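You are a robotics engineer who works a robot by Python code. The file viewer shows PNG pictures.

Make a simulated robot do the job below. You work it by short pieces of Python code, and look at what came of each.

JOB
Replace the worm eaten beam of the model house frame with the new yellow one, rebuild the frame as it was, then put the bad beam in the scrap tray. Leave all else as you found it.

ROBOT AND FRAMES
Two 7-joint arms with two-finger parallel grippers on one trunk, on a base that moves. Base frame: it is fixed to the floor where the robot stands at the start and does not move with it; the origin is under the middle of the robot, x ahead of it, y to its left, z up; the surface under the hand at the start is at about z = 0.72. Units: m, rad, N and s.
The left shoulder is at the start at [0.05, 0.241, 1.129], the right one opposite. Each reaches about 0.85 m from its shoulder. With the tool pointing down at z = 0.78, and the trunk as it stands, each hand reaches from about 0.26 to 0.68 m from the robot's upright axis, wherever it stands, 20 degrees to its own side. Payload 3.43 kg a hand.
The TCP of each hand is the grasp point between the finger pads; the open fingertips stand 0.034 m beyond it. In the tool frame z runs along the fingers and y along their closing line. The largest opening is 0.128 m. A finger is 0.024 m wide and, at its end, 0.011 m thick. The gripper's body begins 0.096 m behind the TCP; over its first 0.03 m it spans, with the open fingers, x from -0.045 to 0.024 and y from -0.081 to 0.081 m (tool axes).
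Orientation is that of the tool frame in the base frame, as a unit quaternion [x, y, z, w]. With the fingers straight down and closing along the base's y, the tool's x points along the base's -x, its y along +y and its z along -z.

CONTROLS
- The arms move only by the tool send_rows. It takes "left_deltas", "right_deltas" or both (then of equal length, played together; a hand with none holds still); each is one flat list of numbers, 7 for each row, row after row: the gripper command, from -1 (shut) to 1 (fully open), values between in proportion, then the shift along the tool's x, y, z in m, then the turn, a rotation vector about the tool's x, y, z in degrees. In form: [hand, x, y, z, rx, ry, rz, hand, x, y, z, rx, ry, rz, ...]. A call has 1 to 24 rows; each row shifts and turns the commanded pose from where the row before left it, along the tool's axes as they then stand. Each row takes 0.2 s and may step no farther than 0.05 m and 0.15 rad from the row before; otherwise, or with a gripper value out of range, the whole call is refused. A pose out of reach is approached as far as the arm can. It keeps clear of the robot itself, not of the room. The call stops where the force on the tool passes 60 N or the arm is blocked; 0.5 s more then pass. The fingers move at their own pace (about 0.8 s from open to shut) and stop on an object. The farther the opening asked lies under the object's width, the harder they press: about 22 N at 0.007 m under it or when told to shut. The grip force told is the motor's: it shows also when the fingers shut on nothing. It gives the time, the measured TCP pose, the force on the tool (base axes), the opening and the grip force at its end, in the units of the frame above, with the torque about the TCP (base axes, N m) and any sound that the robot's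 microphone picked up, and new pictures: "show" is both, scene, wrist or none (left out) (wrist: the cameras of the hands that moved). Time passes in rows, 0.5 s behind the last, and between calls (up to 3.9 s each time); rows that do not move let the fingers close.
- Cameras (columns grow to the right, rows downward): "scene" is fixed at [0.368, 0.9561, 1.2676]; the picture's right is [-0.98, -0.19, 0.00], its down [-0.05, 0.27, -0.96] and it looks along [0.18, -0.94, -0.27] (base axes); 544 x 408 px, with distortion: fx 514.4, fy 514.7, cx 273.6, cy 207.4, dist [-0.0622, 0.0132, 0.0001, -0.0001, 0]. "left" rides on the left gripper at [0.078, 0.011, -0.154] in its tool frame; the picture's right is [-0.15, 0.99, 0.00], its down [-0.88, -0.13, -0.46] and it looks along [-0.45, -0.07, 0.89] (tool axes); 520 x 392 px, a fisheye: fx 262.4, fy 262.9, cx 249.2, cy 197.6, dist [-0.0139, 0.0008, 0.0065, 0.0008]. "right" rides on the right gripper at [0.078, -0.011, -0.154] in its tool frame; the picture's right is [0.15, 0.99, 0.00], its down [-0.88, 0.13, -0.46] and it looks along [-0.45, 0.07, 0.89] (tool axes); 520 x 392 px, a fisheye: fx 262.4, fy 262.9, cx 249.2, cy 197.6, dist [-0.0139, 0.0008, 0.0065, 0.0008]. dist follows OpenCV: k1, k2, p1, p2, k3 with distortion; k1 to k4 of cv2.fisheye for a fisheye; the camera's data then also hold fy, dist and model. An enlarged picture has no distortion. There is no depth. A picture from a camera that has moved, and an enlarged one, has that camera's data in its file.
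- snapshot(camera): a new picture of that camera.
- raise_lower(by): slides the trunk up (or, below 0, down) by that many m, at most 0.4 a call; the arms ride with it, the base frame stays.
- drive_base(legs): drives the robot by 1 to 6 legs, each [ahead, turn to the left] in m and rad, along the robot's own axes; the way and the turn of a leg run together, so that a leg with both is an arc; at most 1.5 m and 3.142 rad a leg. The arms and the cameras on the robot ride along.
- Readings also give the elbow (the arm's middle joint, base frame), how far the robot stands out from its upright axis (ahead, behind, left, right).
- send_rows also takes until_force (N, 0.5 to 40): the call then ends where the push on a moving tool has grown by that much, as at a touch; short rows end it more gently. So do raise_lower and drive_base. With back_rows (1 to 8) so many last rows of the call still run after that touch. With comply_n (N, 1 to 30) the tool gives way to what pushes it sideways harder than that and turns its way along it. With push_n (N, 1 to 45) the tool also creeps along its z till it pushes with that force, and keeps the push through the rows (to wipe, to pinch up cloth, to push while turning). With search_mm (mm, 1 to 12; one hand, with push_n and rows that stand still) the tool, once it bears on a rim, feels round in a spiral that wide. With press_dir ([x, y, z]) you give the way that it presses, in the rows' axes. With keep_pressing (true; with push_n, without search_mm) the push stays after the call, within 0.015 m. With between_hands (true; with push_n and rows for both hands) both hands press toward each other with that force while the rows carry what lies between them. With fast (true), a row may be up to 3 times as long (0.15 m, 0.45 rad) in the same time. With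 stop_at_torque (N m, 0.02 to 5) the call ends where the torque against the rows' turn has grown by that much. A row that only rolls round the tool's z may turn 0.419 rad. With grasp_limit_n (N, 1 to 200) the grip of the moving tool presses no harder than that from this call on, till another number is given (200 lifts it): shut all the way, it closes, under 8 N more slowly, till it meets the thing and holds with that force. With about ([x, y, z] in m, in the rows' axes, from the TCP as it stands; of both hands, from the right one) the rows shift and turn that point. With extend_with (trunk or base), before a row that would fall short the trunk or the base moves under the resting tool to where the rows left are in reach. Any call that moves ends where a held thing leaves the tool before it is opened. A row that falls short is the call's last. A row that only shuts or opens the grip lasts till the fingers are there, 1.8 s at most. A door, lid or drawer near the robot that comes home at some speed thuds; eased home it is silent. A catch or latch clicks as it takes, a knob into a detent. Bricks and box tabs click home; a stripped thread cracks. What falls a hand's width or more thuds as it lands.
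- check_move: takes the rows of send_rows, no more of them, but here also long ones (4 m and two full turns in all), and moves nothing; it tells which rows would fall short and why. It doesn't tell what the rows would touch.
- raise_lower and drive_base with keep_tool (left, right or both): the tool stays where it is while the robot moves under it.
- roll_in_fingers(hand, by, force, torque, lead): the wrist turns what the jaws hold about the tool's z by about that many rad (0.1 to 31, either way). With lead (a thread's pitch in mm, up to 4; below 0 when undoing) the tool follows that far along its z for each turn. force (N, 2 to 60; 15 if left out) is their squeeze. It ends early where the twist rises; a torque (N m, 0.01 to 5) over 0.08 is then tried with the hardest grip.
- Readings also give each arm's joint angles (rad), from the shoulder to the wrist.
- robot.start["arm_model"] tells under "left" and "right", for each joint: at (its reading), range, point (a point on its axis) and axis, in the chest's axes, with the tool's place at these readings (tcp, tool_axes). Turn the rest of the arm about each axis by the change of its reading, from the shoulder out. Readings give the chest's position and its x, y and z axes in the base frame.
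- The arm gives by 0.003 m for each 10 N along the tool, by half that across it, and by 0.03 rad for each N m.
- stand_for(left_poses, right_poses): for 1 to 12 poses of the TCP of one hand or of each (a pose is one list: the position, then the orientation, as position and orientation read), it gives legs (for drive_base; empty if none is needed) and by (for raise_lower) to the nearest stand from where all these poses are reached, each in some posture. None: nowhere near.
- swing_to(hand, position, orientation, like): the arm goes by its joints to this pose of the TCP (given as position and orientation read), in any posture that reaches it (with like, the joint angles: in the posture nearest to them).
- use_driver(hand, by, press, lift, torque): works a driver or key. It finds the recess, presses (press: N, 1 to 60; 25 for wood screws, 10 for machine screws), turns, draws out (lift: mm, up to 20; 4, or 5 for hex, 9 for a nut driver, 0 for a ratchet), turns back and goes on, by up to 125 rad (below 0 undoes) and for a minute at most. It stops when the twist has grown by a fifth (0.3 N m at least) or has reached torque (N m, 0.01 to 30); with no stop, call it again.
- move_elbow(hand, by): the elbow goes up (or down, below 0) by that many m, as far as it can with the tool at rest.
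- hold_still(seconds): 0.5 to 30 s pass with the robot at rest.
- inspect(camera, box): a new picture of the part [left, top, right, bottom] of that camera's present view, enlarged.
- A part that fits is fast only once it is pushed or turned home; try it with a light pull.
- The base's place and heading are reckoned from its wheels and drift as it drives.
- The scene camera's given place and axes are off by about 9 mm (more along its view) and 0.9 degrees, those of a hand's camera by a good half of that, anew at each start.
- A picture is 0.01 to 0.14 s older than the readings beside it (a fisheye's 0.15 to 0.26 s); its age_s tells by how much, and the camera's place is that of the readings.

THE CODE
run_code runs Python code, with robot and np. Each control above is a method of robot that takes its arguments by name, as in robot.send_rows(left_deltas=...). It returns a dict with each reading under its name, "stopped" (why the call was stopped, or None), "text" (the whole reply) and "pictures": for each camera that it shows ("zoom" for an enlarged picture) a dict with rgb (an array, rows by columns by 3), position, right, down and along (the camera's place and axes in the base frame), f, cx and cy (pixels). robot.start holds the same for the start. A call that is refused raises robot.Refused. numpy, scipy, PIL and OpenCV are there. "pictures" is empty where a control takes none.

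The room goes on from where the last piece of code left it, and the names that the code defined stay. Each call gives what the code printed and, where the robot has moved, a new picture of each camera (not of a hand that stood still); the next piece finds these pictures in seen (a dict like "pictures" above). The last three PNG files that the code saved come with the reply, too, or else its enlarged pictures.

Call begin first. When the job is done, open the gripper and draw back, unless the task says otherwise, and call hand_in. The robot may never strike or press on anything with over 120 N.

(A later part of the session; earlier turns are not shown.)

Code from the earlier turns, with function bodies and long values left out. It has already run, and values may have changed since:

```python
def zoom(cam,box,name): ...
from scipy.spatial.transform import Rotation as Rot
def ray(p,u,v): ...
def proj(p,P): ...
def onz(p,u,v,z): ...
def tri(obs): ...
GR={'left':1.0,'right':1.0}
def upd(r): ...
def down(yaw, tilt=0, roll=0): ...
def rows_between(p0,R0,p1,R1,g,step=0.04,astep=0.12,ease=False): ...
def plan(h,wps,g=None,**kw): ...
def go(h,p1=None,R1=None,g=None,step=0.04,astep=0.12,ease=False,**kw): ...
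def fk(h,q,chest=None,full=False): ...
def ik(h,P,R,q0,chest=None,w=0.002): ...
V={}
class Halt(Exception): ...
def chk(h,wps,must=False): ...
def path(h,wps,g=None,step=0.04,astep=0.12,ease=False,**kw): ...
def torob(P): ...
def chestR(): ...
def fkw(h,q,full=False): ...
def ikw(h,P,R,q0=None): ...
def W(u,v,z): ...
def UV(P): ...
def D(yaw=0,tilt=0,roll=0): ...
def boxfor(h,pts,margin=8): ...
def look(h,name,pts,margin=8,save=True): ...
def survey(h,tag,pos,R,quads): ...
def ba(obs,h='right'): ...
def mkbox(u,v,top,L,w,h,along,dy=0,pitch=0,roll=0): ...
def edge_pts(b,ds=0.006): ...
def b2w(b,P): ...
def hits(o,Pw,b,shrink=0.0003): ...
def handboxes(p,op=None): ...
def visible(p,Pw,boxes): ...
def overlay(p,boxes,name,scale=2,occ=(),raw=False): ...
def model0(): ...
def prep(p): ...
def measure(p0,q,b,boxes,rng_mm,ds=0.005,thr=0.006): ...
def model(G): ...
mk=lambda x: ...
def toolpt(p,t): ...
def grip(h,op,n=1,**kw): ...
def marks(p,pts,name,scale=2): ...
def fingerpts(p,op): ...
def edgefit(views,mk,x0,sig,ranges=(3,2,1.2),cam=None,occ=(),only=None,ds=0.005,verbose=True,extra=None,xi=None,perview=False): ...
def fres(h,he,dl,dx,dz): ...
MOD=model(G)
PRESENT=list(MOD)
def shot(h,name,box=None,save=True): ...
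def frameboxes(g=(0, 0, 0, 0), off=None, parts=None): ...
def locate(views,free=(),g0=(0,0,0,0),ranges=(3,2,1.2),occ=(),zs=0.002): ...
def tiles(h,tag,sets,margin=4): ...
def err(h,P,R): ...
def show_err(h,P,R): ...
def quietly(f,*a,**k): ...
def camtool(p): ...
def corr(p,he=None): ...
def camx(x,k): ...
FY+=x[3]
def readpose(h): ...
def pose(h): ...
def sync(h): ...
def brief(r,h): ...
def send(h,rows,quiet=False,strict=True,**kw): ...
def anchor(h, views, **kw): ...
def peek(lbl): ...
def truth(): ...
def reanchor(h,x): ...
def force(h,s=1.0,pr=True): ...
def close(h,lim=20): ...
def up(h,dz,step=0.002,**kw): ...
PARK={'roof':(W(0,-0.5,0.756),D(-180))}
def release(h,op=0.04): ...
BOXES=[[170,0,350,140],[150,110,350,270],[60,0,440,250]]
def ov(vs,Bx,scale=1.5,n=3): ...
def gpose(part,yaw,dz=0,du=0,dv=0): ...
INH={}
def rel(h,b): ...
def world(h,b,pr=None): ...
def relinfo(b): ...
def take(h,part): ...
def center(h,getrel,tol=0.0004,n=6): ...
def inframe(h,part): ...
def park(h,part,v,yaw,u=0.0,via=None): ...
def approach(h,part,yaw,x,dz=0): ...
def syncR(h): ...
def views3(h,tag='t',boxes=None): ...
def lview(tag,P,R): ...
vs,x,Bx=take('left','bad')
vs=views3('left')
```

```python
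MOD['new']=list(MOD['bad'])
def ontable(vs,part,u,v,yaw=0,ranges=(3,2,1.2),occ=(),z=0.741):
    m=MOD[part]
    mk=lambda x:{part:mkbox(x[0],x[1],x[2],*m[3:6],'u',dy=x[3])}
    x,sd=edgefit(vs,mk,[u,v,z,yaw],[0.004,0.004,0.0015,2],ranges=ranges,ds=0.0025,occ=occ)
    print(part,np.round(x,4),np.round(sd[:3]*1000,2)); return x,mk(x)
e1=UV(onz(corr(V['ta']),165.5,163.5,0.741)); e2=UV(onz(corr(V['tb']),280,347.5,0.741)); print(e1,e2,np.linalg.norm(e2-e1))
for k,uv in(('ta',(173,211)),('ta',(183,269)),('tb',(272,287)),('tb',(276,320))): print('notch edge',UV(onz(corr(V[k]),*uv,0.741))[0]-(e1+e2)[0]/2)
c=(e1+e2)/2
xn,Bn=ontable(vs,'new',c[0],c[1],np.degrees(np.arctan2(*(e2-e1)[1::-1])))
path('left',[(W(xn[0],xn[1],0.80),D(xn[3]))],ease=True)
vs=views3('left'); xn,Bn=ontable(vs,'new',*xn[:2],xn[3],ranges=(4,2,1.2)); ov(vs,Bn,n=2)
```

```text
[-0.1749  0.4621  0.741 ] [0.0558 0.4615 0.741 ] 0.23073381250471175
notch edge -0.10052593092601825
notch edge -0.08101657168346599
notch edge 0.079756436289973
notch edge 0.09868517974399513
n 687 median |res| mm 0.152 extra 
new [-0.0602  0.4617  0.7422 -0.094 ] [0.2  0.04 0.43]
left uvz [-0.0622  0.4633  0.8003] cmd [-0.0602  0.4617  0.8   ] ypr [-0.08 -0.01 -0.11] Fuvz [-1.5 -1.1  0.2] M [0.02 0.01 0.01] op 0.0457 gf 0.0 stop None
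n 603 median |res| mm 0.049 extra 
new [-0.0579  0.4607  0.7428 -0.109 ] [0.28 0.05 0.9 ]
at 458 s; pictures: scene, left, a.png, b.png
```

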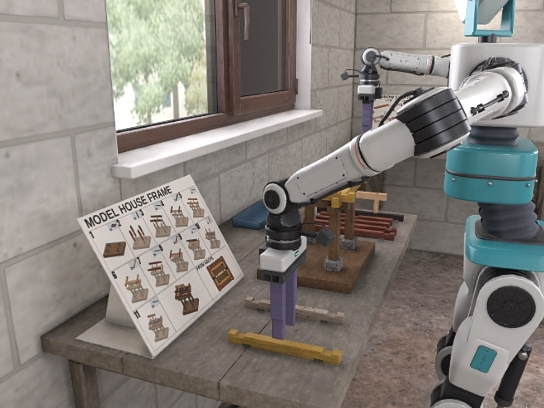

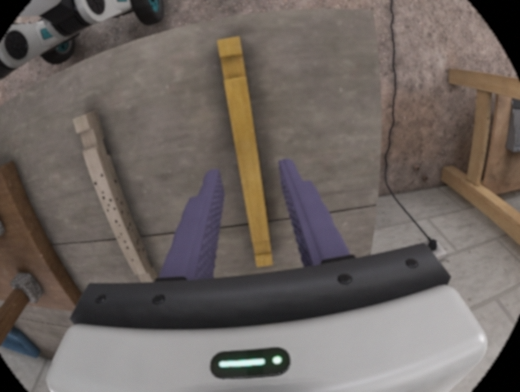

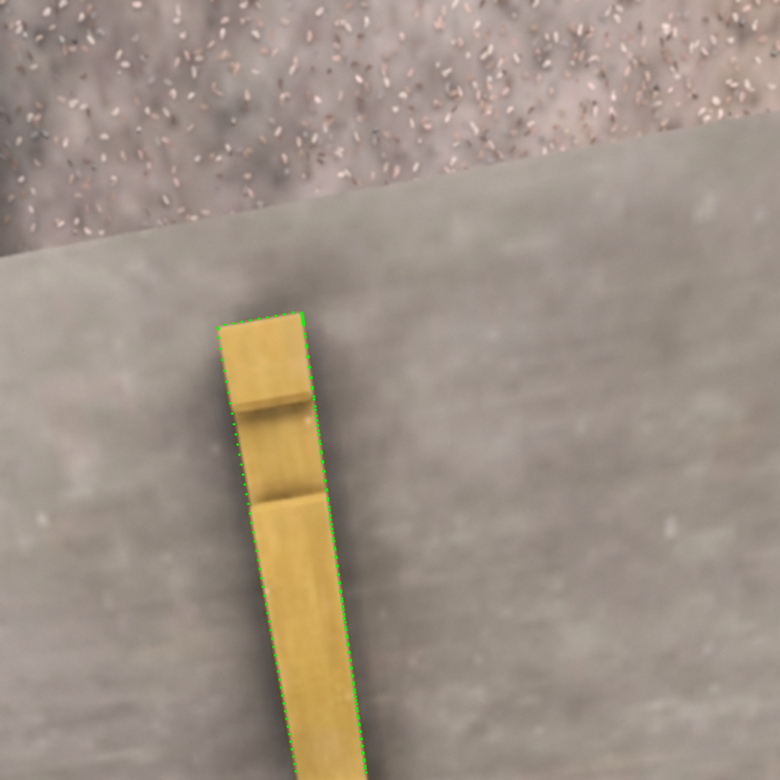

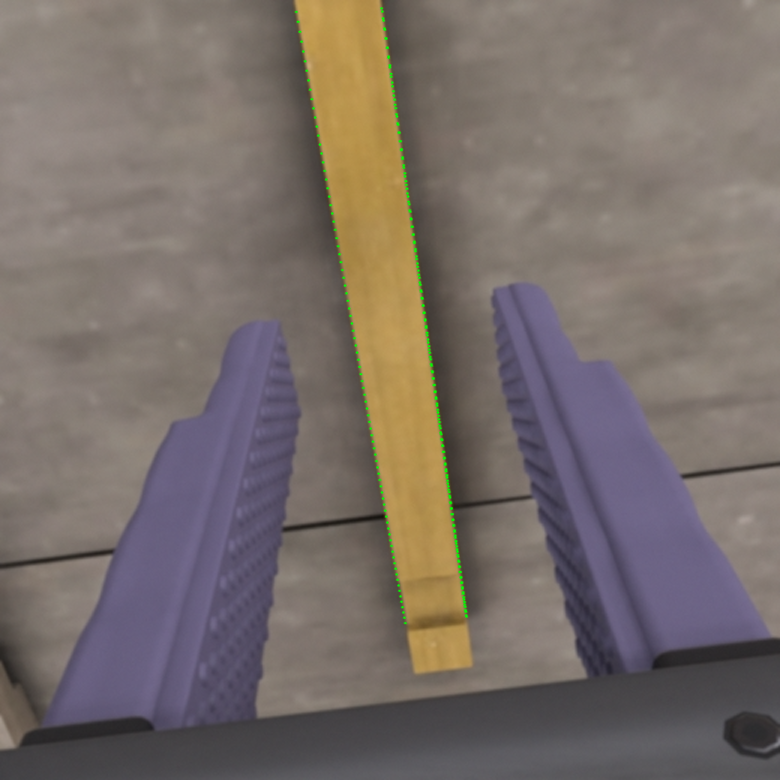

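```python
def tablerel(h,part,st):
    def f():
        vs=views3(h); x,Bx=quietly(ontable,vs,part,st[0],st[1],st[3],z=st[2]); st[:]=x; return rel(h,Bx[part])
    return f
def picktable(h,part,xn,yaw,dz=0.0):
    st=np.array(xn,float)
    r=go(h,W(st[0],st[1],0.757+dz),D(yaw+st[3]),step=0.005,until_force=3,quiet=True)
    if r['stopped']: raise Halt('touch')
    st[2]=0.741
    for i in range(4):
        b=tablerel(h,part,st)(); print(relinfo(b)); c=b['c']
        if abs(c[1])<0.0007 and abs(c[0])<0.0015: break
        if np.abs(c[:2]).max()>0.005: raise Halt('far off')
        send(h,[[GR[h],c[0],c[1],0,0,0,0]],quiet=True)
    close(h,22)
    INH[part]=tablerel(h,part,st)(); print('held',relinfo(INH[part]))
    up(h,0.01,0.002,quiet=True); up(h,0.05,0.015)
picktable('left','new',xn,0)
```

```text
in tool: c mm [ 1.15  0.01 23.5 ] yaw -0.02 pitch 0.13 roll -0.15
  Fuvz [ 1.21 -0.49 -0.5 ] M [-0.013  0.018 -0.02 ] op 0.018 gf 4.6 []
  Fuvz [-0.64  0.19  0.  ] M [-0.005 -0.082  0.01 ] op 0.0177 gf 22.2 []
held in tool: c mm [ 1.15 -0.01 22.6 ] yaw -0.01 pitch 0.31 roll 0.20
left uvz [-0.0577  0.4614  0.816 ] cmd [-0.0579  0.4607  0.817 ] ypr [0.15 0.36 0.2 ] Fuvz [-0.   0.2 -0.6] M [0.01 0.04 0.03] op 0.0177 gf 21.5 stop None
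at 470 s; pictures: scene, left, 815_zoom.png, 816_zoom.png, 817_zoom.png
```

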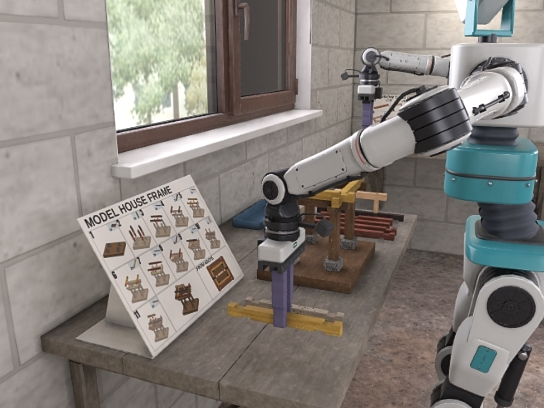

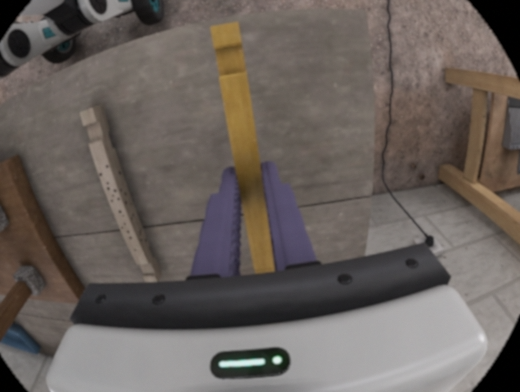

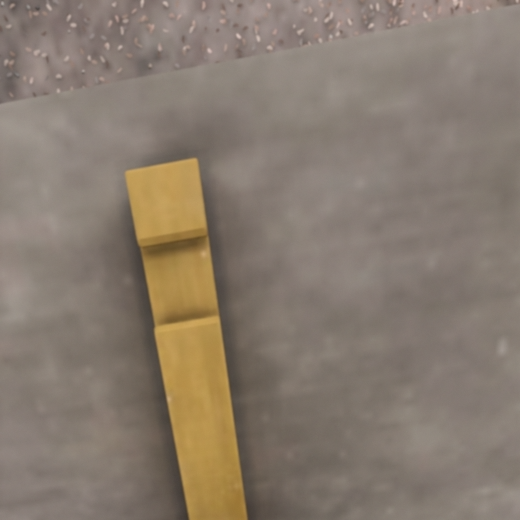

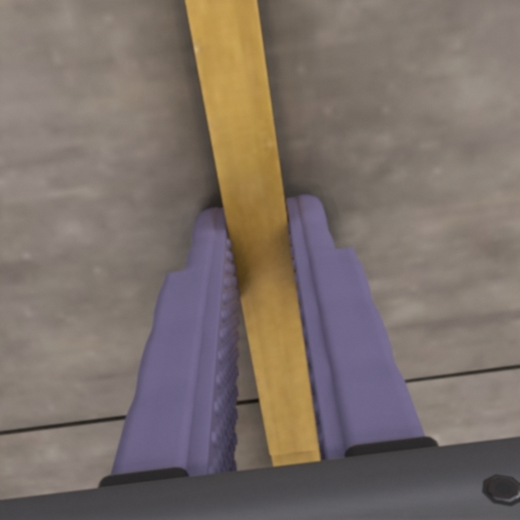

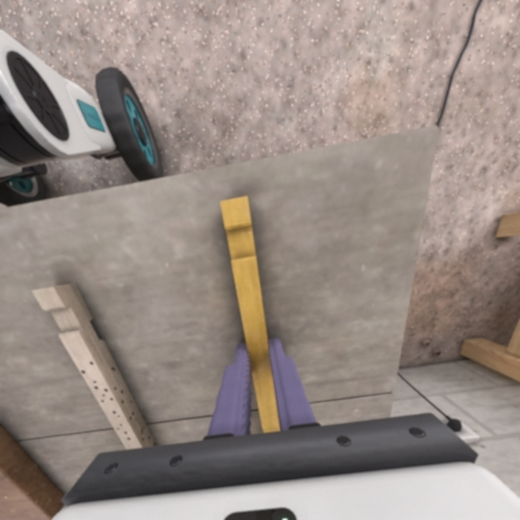

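```python
def inhand(h,part,vs,cz=0.0265,occ=(),pr=True):
    s=np.array(MOD[part][3:6]); b0=INH[part]; pr_=(V[vs[0]]['tp'],V[vs[0]]['tR'])
    pit=np.arcsin(b0['R'].apply([1,0,0])[2]*np.sign(b0['R'].apply([1,0,0])[0]))
    tb=lambda x:dict(c=np.array([x[0],x[1],cz]),R=Rot.from_euler('ZYX',[np.radians(x[2]),-pit,np.pi]),s=s)
    mk=lambda x:{part:world(h,tb(x),pr_)}
    x,sd=edgefit(vs,mk,[b0['c'][0],b0['c'][1],0],[0.003,0.001,0.5],ranges=(2,1.2),ds=0.0025,occ=occ,verbose=False)
    b=tb(x)
    if pr: print('in hand',relinfo(b),np.round(sd[:2]*1000,2))
    return b
INH['new']=inhand('left','new',vs[:2])
print('bad at seat:'); _=inhand('left','bad',['badseata','badseatb'],cz=0.0258)
def seatpose(h,part,yaw,lift,seat=None):
    m=MOD[seat or part]; b=INH[part]
    ax=b['R'].apply([1,0,0]); ax=ax*np.sign(ax[0])
    R=D(yaw)*Rot.from_euler('z',-np.arctan2(ax[1],ax[0]))*Rot.from_euler('y',np.arcsin(ax[2]))
    return W(m[0],m[1],m[2]-m[5]/2+lift)-R.apply(b['c']),R
P,R=seatpose('left','new',0,0.021)
path('left',[(W(-0.05,0.40,1.04),D(0)),(P+[0,0,0.04],R)],ease=True,quiet=True)
go('left',P,R,step=0.01,until_force=3)
def hoverfix(h,part,extra=(),free=()):
    vs=views3(h); INH[part]=inhand(h,part,vs[:2],cz=INH[part]['c'][2])
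    occ=[world(h,dict(b,s=b['s']+0.003)) for b in [INH[part]]+list(extra)]
    x,Bx=locate(vs,free,occ=occ,ranges=(4,3,2,1.2)); 
    Bx=dict(Bx); Bx[part]=world(h,INH[part]); ov(vs,Bx,n=2)
    reanchor(h,x); bw=world(h,INH[part]); m=MOD[part]
    ax=Rot.from_euler('z',-FY,degrees=True).apply(bw['R'].apply([1,0,0])); i=0 if m[6]=='u' else 1; ax=ax*np.sign(ax[i])
    e=UV(bw['c'])-[m[0],m[1],m[2]-m[5]/2]; yw=np.degrees(ax[1] if i==0 else -ax[0])
    print('%s off its seat: du %.2f dv %.2f up %.1f mm, yaw %.2f slope %.2f'%(part,*(e*1000),yw,np.degrees(ax[2])))
    return e,yw,x
e,yw,x=hoverfix('left','new',free=['yln','ylf'])
zoom('scene',[290,140,380,208],'c.png');
```

```text
in hand in tool: c mm [ 1.8  -0.12 26.5 ] yaw 0.06 pitch 0.31 roll 0.00 [0.29 0.12]
bad at seat:
in hand in tool: c mm [-0.92  0.07 25.8 ] yaw -0.04 pitch -0.26 roll 0.00 [0.29 0.12]
left uvz [ 0.0008 -0.1193  1.0006] cmd [ 0.0019 -0.1199  1.0021] ypr [ 0.04  0.11 -0.01] Fuvz [ 0.3  0.5 -0.7] M [ 0.01  0.01 -0.02] op 0.0177 gf 21.4 stop None
in hand in tool: c mm [ 1.65 -0.1  26.5 ] yaw 0.05 pitch 0.31 roll 0.00 [0.29 0.12]
n 658 median |res| mm 0.213 extra 
frame du,dv,dz mm [ 1.31 -0.74  0.88] yaw -0.14  sd [0.12 0.2  0.22]
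   yln rel mm [-0.25  0.63  0.2 ] yaw,pitch [0.1 0. ]  centre [-0.0739  0.0001  0.9437]
   ylf rel mm [-0.41 -0.01  0.02] yaw,pitch [0.19 0.04]  centre [ 0.0759 -0.0009  0.9435]
new off its seat: du -0.75 dv 0.77 up 20.1 mm, yaw 0.19 slope 0.25
at 481 s; pictures: scene, left, a.png, b.png, c.png
```

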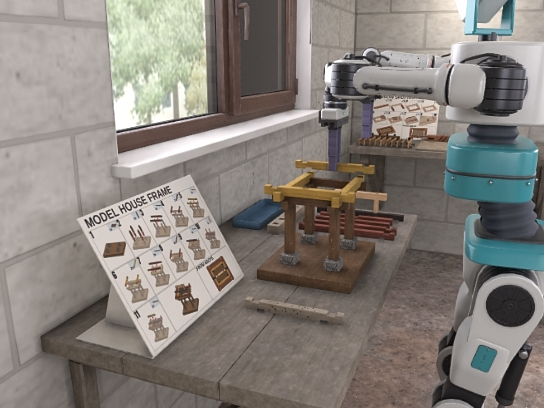

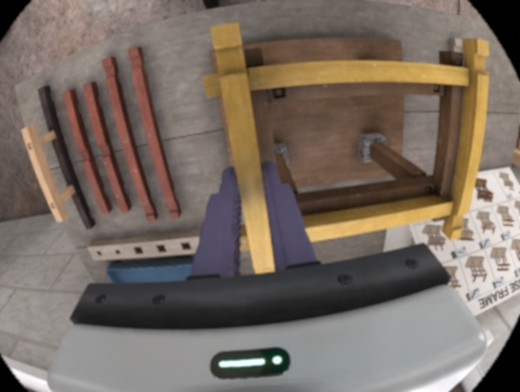

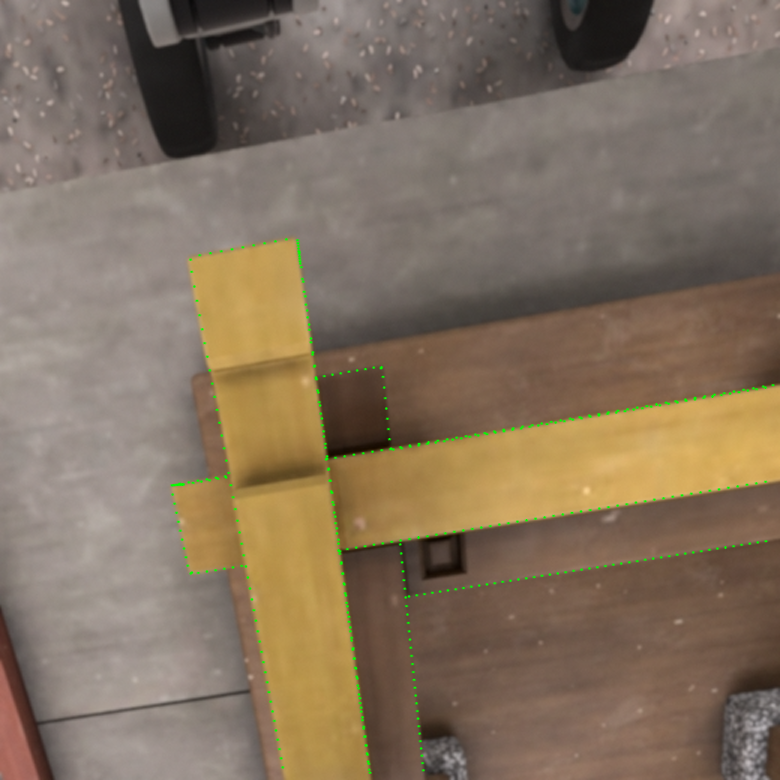

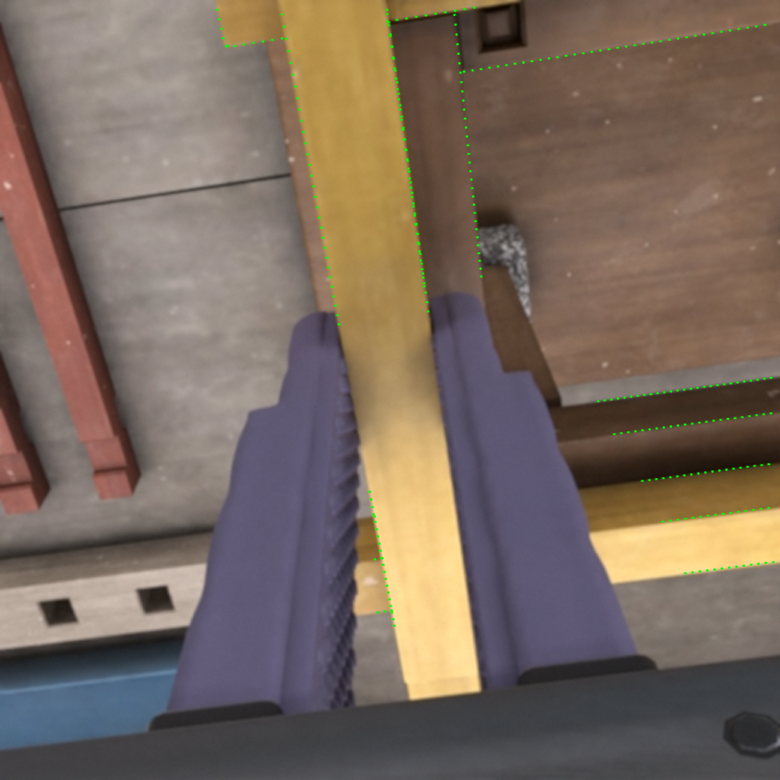

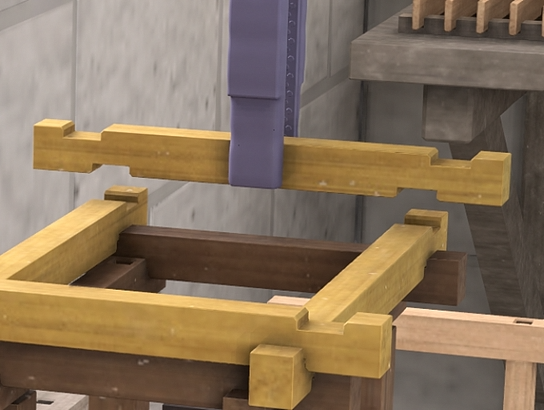

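```python
SUP={'new':('yln','ylf'),'rln':('new','yc2'),'rlf':('new','yc2'),'rc1':('rln','rlf'),'rc2':('rln','rlf'),'black':('rc1','rc2')}
def seaterr(h,part,extra=lambda:[],pics=False):
    vs=views3(h); INH[part]=inhand(h,part,vs[:2],cz=INH[part]['c'][2],pr=False,occ=[world(h,b) for b in extra()])
    occ=[world(h,dict(b,s=b['s']+0.003)) for b in [INH[part]]+extra()]
    x,Bx=quietly(locate,vs,SUP[part],occ=occ,ranges=(3,2,1.2))
    bw=world(h,INH[part]); m=MOD[part]
    # the two notch centres on the supports
    tg=[]
    for s in SUP[part]:
        sb=Bx[s]; o=m[1] if m[6]=='u' else m[0]
        tg.append(sb['c']+sb['R'].apply([o,0,0.012]))
    c=(tg[0]+tg[1])/2; d=tg[1]-tg[0]; d/=np.linalg.norm(d)
    ax=bw['R'].apply([1,0,0]); ax=ax*np.sign(ax@d)
    e=bw['c']-c; yw=np.degrees(np.cross(d,ax)[2]); sl=np.degrees(ax[2])
    if pics: B2=dict(Bx); B2[part]=bw; ov(vs,B2,n=2)
    Rz=Rot.from_euler('z',-FY,degrees=True)
    print('%s off seat: du %.2f dv %.2f up %.1f mm, yaw %.2f slope %.2f | %s | supports %s'%(part,*(Rz.apply(e)*1000),yw,sl,np.round(INH[part]['c'][:2]*1000,2),np.round([x[4:6]*1000,x[9:11]*1000],1).tolist()))
    reanchor(h,x); return e,yw
def nudge(h,dp,dyaw=0,step=0.005,**kw):
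    p,R=pose(h); return go(h,p+dp,Rot.from_euler('z',dyaw,degrees=True)*R,step=step,**kw)
def align(h,part,lift=0.007,tol=0.0005,n=6,**kw):
    for i in range(n):
        e,yw=seaterr(h,part,**kw)
        if np.abs(e[:2]).max()>0.005: raise Halt('far off')
        if (np.linalg.norm(e[:2])<tol*(1+0.15*i) and abs(yw)<0.3+0.03*i and abs(e[2]-lift)<0.0015) or i==n-1: return e,yw
        r=nudge(h,-e+[0,0,lift] if abs(e[2]-lift)>0.001 else -e*[1,1,0],-yw if abs(yw)>0.25 else 0,quiet=True,until_force=3)
        if r['stopped']: raise Halt('touch')
e,yw=align('left','new')
zoom('scene',[290,140,380,208],'c.png');
```

```text
new off seat: du -0.69 dv 0.44 up 20.0 mm, yaw 0.44 slope 0.26 | [ 1.64 -0.1 ] | supports [[-0.2, 0.6], [-0.4, -0.1]]
new off seat: du -0.79 dv 0.95 up 8.3 mm, yaw -0.12 slope 0.18 | [ 1.63 -0.06] | supports [[-0.2, 0.5], [-0.3, -0.0]]
new off seat: du -0.47 dv -0.13 up 7.2 mm, yaw -0.23 slope 0.18 | [ 1.62 -0.07] | supports [[0.0, 0.4], [-0.3, -0.0]]
at 484 s; pictures: scene, left, c.png
```

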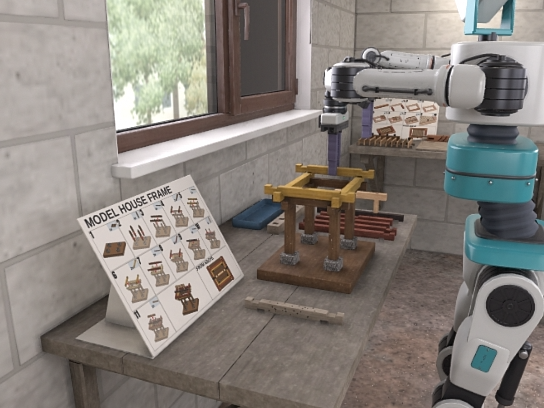

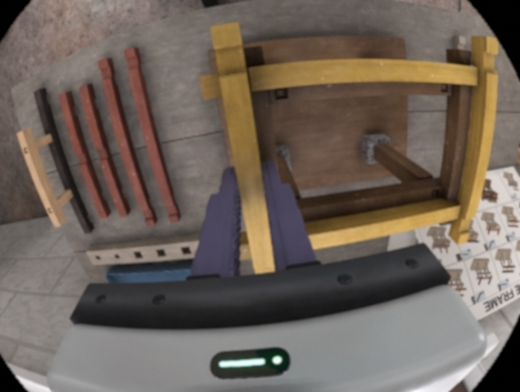

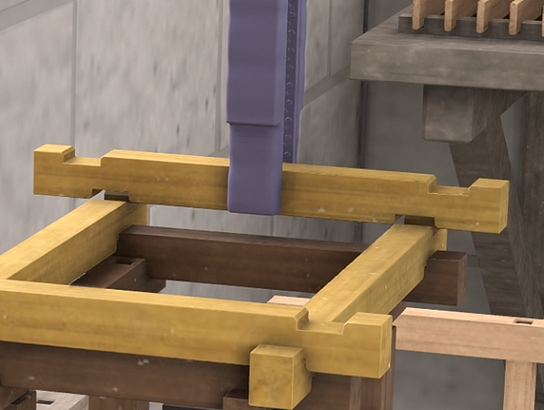

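```python
r=nudge('left',np.array([0,0,-e[2]-0.002]),0,step=0.0007,until_force=3.5); force('left')
e,yw=seaterr('left','new',pics=True)
zoom('scene',[290,140,380,208],'c.png');
```

```text
left uvz [ 0.0007 -0.12    0.9781] cmd [ 0.0011 -0.1199  0.9792] ypr [-0.19  0.24  0.09] Fuvz [0.3 0.6 2.5] M [0.01 0.18 0.02] op 0.0177 gf 21.8 stop None
  Fuvz [0.94 0.99 2.1 ] M [-0.034  0.075 -0.01 ] op 0.0177 gf 20.6 []
new off seat: du -0.57 dv -0.57 up -1.8 mm, yaw -0.26 slope 0.05 | [ 1.62 -0.05] | supports [[-0.2, 0.0], [-0.4, 0.0]]
at 489 s; pictures: scene, left, a.png, b.png, c.png
```

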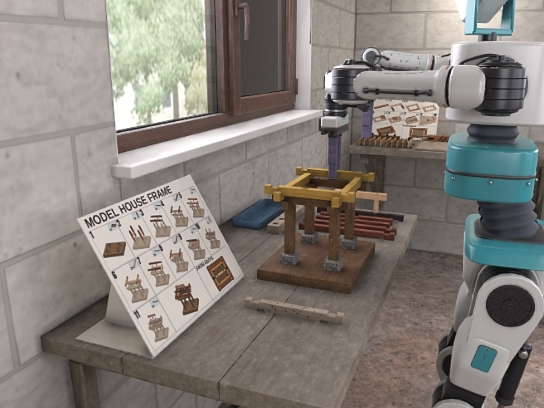

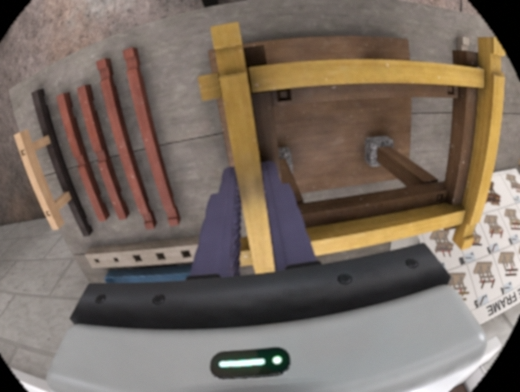

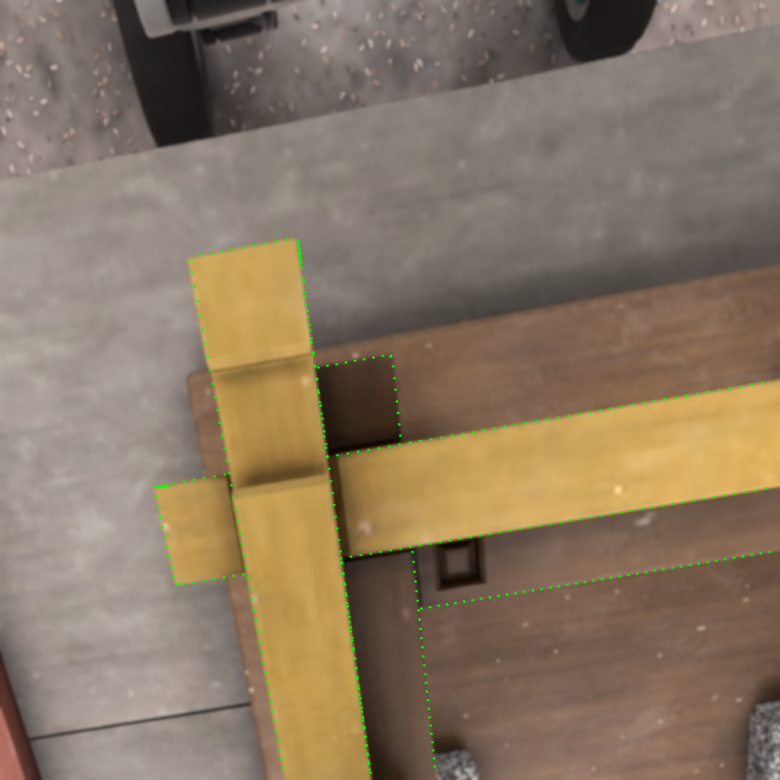

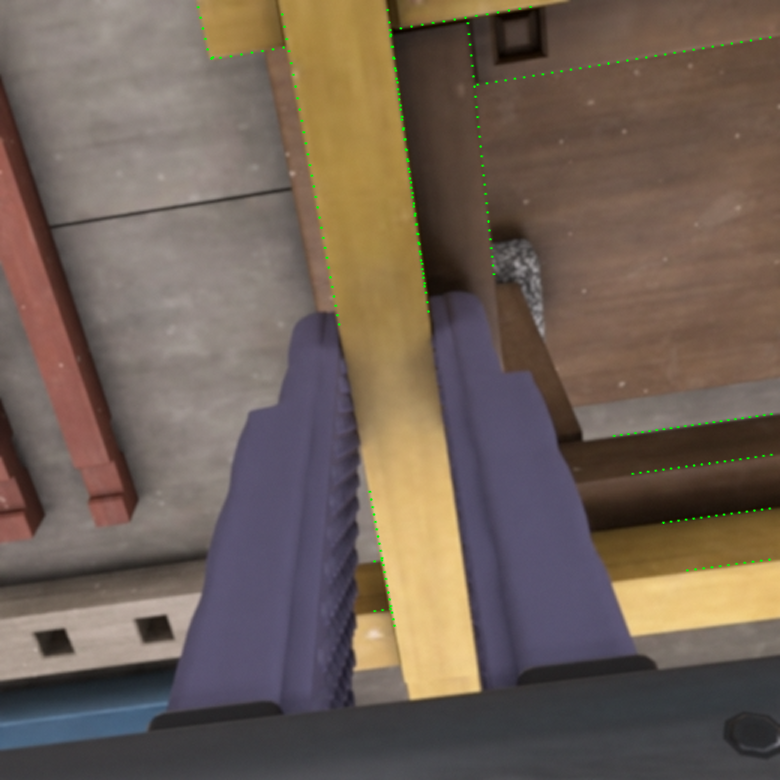

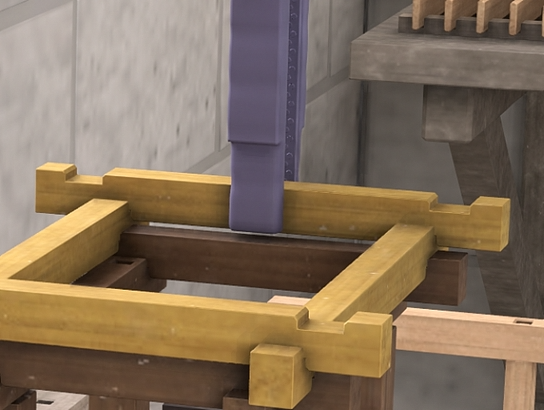

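```python
def letgo(h,part,op=0.036,rise=0.05):
    release(h,op); up(h,rise,0.008,quiet=True,until_force=3); PRESENT.append(part)
def verify(h,parts):
    vs=views3(h); x,Bx=locate(vs,parts); reanchor(h,x); return vs,Bx
letgo('left','new')
vs,Bx=verify('left',['new','yln','ylf']); ov(vs[2:],Bx)
zoom('scene',[255,120,395,225],'c.png');
```

```text
left uvz [ 0.0014 -0.1202  0.9776] cmd [ 0.0007 -0.1206  0.9794] ypr [-0.31  0.25  0.21] Fuvz [0.1 0.1 0.2] M [0.01 0.02 0.03] op 0.0356 gf 0.0 stop None
n 1064 median |res| mm 0.214 extra 
frame du,dv,dz mm [0.33 0.23 2.06] yaw -0.26  sd [0.11 0.16 0.2 ]
   new rel mm [-0.53 -0.25  0.19] yaw,pitch [-0.07  0.01]  centre [-0.0007 -0.12    0.9569]
   yln rel mm [-0.52 -0.05  0.21] yaw,pitch [0.05 0.01]  centre [-0.0752  0.0005  0.9449]
   ylf rel mm [-0.56  0.05 -0.05] yaw,pitch [0.11 0.02]  centre [ 0.0748 -0.0001  0.9447]
at 494 s; pictures: scene, left, a.png, c.png
```

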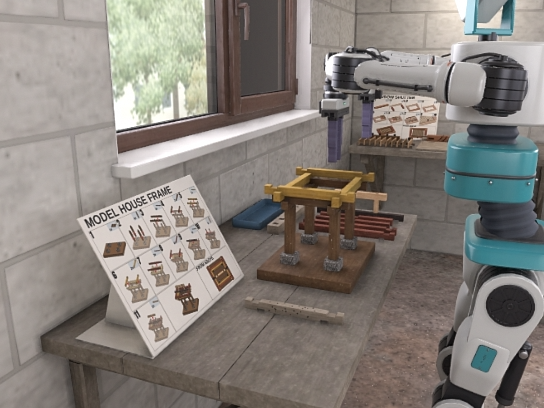

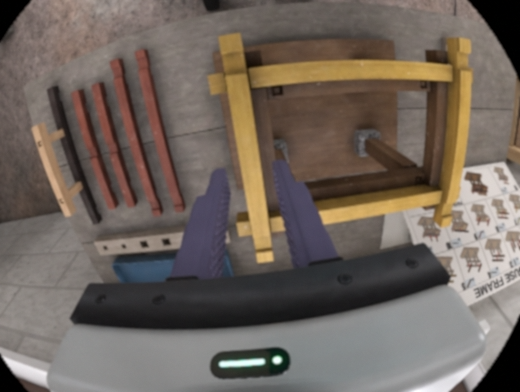

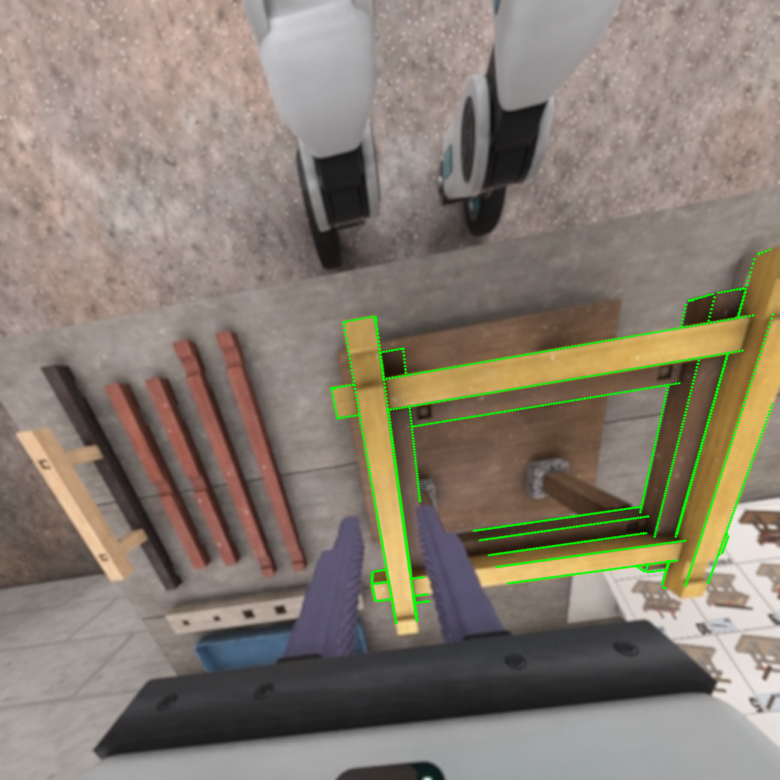

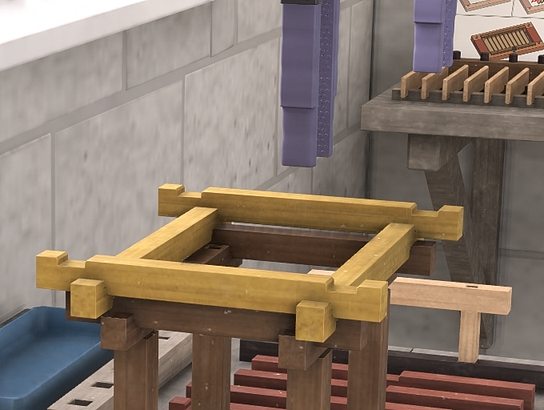

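```python
path('left',[(W(0,-0.1,1.12),D(0)),(W(-0.02,0.42,1.18),D(0,5))],ease=True,quiet=True)
BOXES[0]=[150,0,370,100]
sync('right')
def hovertable(h,part,yaw):
    P,R=PARK[part]; u,v,_=UV(P); z=max(pose(h)[0][2],0.9)
    path(h,[(W(u,v,z),D(yaw)),(W(u,v,0.83),D(yaw))],g=0.036/0.064-1,ease=True,quiet=True)
    upd(robot.hold_still(seconds=0.5)); sync(h)
    vs=views3(h); xn,Bn=ontable(vs,part,u,v,0,ranges=(4,3,2,1.2)); ov(vs,Bn,n=2); return xn
def picktable(h,part,xn,yaw):
    st=np.array(xn,float)
    r=go(h,W(st[0],st[1],0.7568),D(yaw+st[3]),step=0.005,until_force=3,quiet=True)
    if r['stopped']: raise Halt('touch')
    zs=[]
    for i in range(5):
        upd(robot.hold_still(seconds=0.5)); p0=pose(h)[0].copy(); sync(h); st[:2]+=UV(pose(h)[0])[:2]-UV(p0)[:2]
        cz=pose(h)[0][2]-0.7303
        if i==0: INH[part]=dict(c=np.array([0,0,cz]),R=Rot.identity())
        vs=views3(h); b=inhand(h,part,vs[:2],cz=cz); c=b['c']
        if abs(c[1])<0.0007 and abs(c[0])<0.0015 and abs(cz-0.0265)<0.0015: break
        if np.abs(c[:2]).max()>0.005: raise Halt('far off')
        send(h,[[GR[h],c[0],c[1],cz-0.0265 if abs(cz-0.0265)>0.001 else 0,0,0,0]],quiet=True)
    close(h,22)
    sync(h); cz=(cz+pose(h)[0][2]-0.7303)/2
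    ax=pose(h)[1].apply([1,0,0]); INH[part]=dict(c=c,R=Rot.from_euler('y',-np.arcsin(ax[2])))
    vs=views3(h); INH[part]=inhand(h,part,vs[:2],cz=cz); ov(vs,{part:world(h,INH[part])},n=2)
    up(h,0.01,0.002,quiet=True); up(h,0.05,0.015)
xn=hovertable('right','rln',-180)
```

```text
n 823 median |res| mm 0.144 extra 
rln [-0.0026 -0.2832  0.7415  0.0114] [0.35 0.04 0.89]
at 506 s; pictures: scene, right, left, a.png, b.png
```

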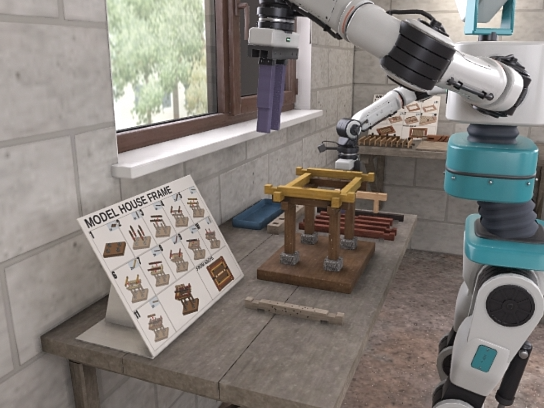

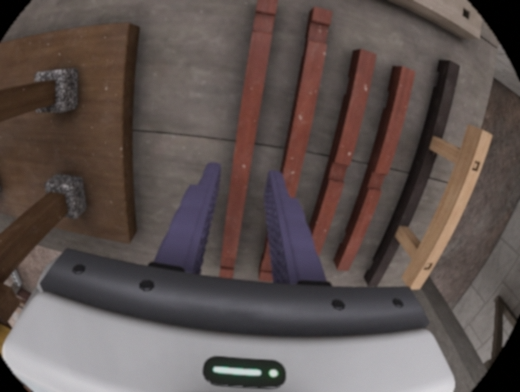

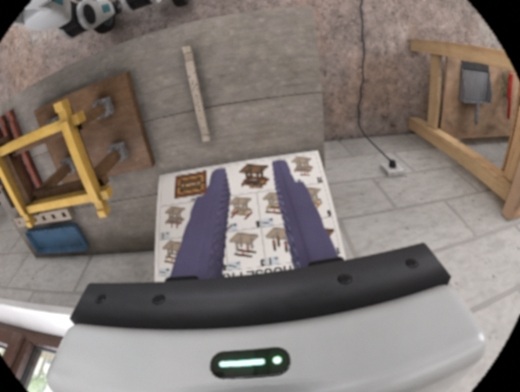

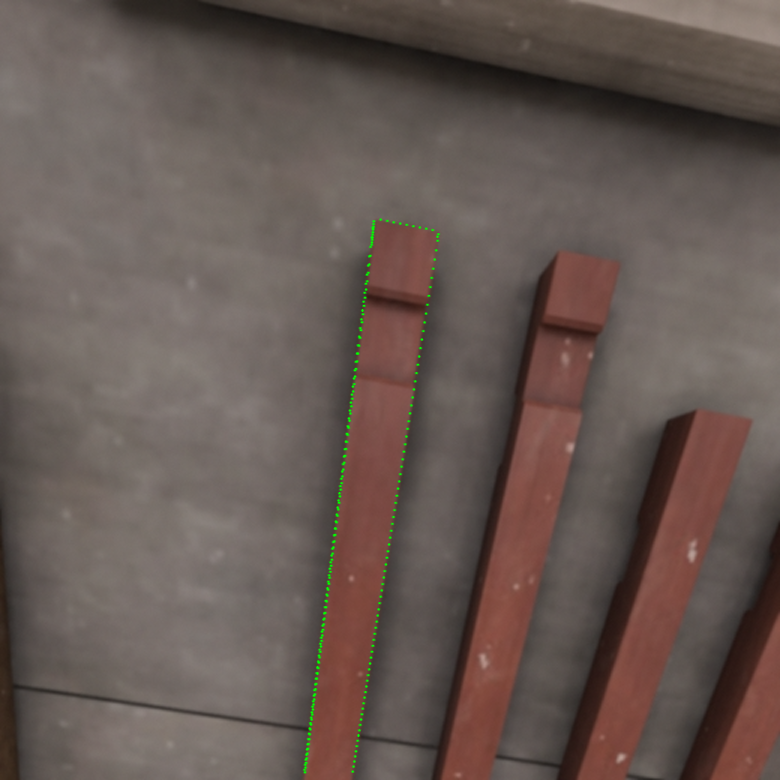

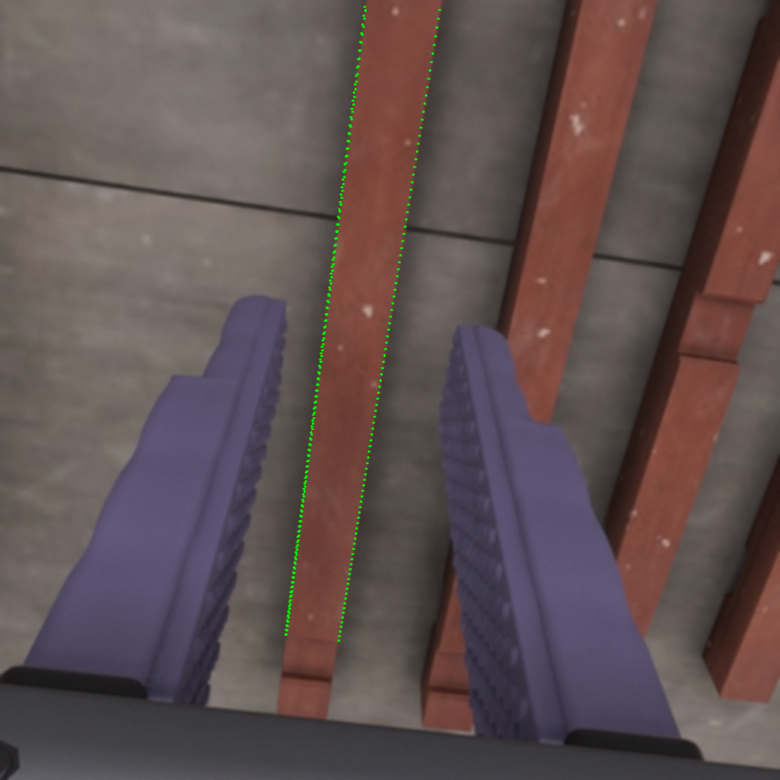

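```python
def inhand(h,part,vs,cz=0.0265,occ=(),pr=True):
    s=np.array(MOD[part][3:6]); b0=INH[part]; pr_=(V[vs[0]]['tp'],V[vs[0]]['tR'])
    pit=np.arcsin(b0['R'].apply([1,0,0])[2]*np.sign(b0['R'].apply([1,0,0])[0]))
    tb=lambda x:dict(c=np.array([x[0],x[1],cz]),R=Rot.from_euler('ZYX',[np.radians(x[2]),-pit,np.pi]),s=s)
    mk=lambda x:{part:world(h,tb(x),pr_)}
    x,sd=edgefit(vs,mk,[b0['c'][0],b0['c'][1],0],[0.003,0.002,0.7],ranges=(3.5,2,1.2),ds=0.0025,occ=occ,verbose=False)
    b=tb(x)
    if pr: print('in hand',relinfo(b),np.round(sd[:2]*1000,2))
    return b
picktable('right','rln',xn,-180)
```

```text
in hand in tool: c mm [ 0.21  0.56 25.47] yaw 0.04 pitch 0.00 roll -0.00 [0.25 0.07]
  Fuvz [-0.7  -0.64 -0.4 ] M [-0.002  0.01   0.02 ] op 0.0179 gf 6.6 []
  Fuvz [-0.55 -0.31  1.  ] M [-0.002  0.233  0.02 ] op 0.0178 gf 21.9 []
in hand in tool: c mm [ 0.04 -0.1  25.52] yaw 0.01 pitch -0.11 roll -0.00 [0.25 0.1 ]
right uvz [-0.0012 -0.2834  0.8168] cmd [-0.0016 -0.283   0.8159] ypr [-179.96    0.      0.  ] Fuvz [0.1 0.8 0.2] M [-0.   -0.04  0.02] op 0.0178 gf 21.5 stop None
at 518 s; pictures: scene, right, a.png, b.png
```

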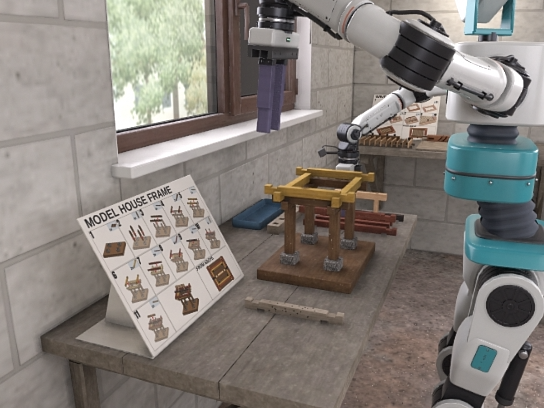

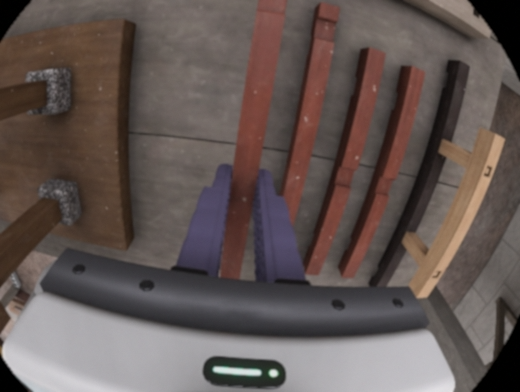

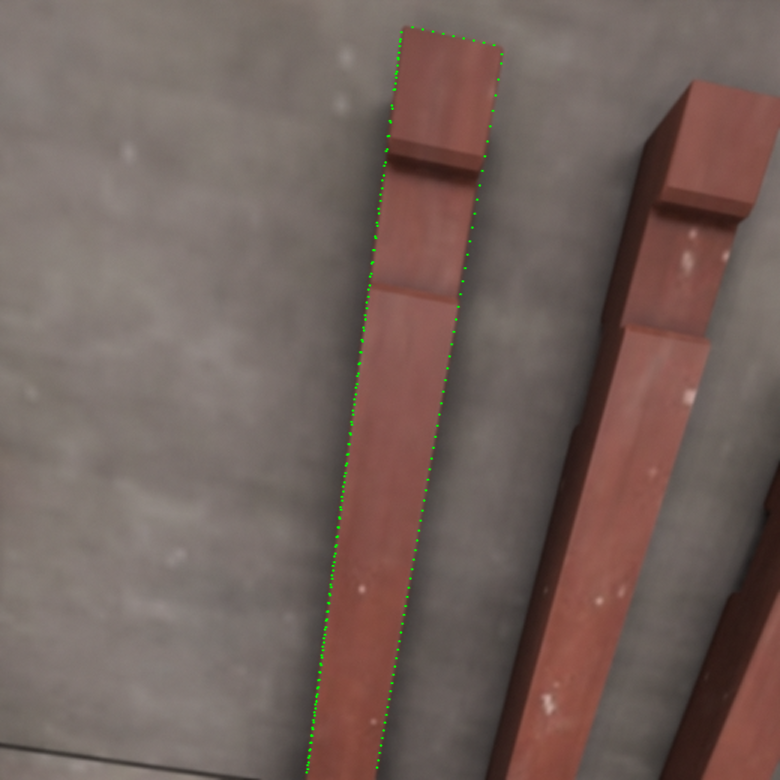

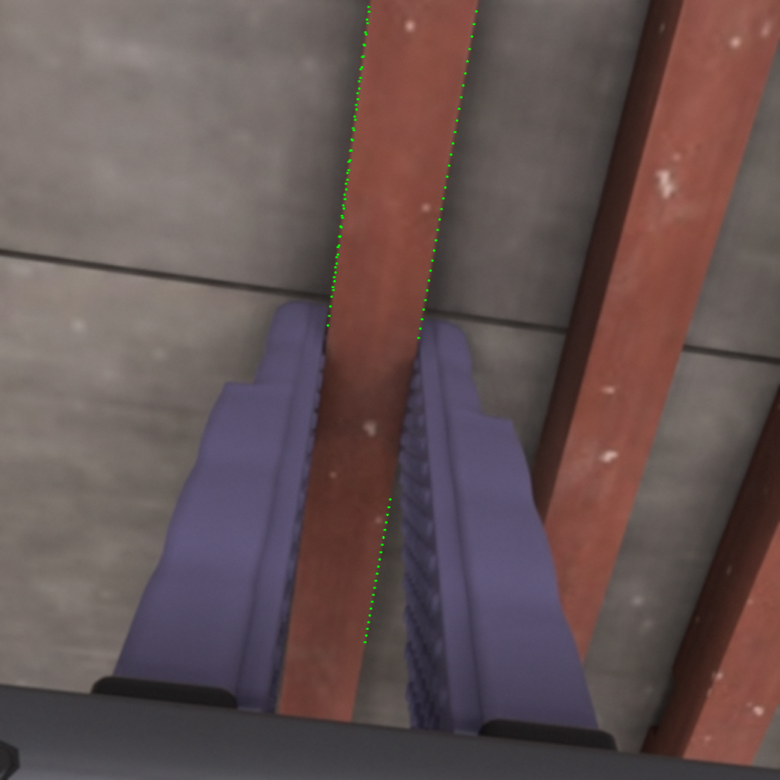

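```python
def bring(h,part,yaw,via):
    P,R=seatpose(h,part,yaw,0.021); p,R0=pose(h); u,v,_=UV(p)
    path(h,[(W(u,v,1.07),R0)]+via+[(np.array([P[0],P[1],1.07]),R)],ease=True,quiet=True)
    r=go(h,P,R,step=0.01,until_force=3,quiet=True)
    if r['stopped']: raise Halt('touch')
    upd(robot.hold_still(seconds=0.5)); sync(h)
    vs=views3(h); x,_=locate(vs,occ=[world(h,dict(INH[part],s=INH[part]['s']+0.003))],ranges=(4,3,2)); reanchor(h,x)
bring('right','rln',-90,[(W(0,-0.1,1.07),D(-90))])
e,yw=align('right','rln',pics=True)
zoom('scene',[300,140,390,208],'c.png');
```

```text
n 668 median |res| mm 0.243 extra 
frame du,dv,dz mm [ 0.3  0.6 -0.8] yaw -0.27  sd [0.11 0.07 0.19]
rln off seat: du -0.22 dv -1.53 up 20.1 mm, yaw 0.12 slope 0.15 | [ 0.04 -0.1 ] | supports [[0.0, 0.0], [-0.2, -0.2]]
rln off seat: du 0.31 dv 1.35 up 6.8 mm, yaw 0.11 slope 0.04 | [ 0.05 -0.09] | supports [[0.0, 0.0], [-0.2, -0.1]]
rln off seat: du 0.17 dv -0.06 up 6.6 mm, yaw 0.12 slope 0.09 | [ 0.05 -0.1 ] | supports [[0.0, 0.0], [-0.0, -0.2]]
at 535 s; pictures: scene, right, a.png, b.png, c.png
```

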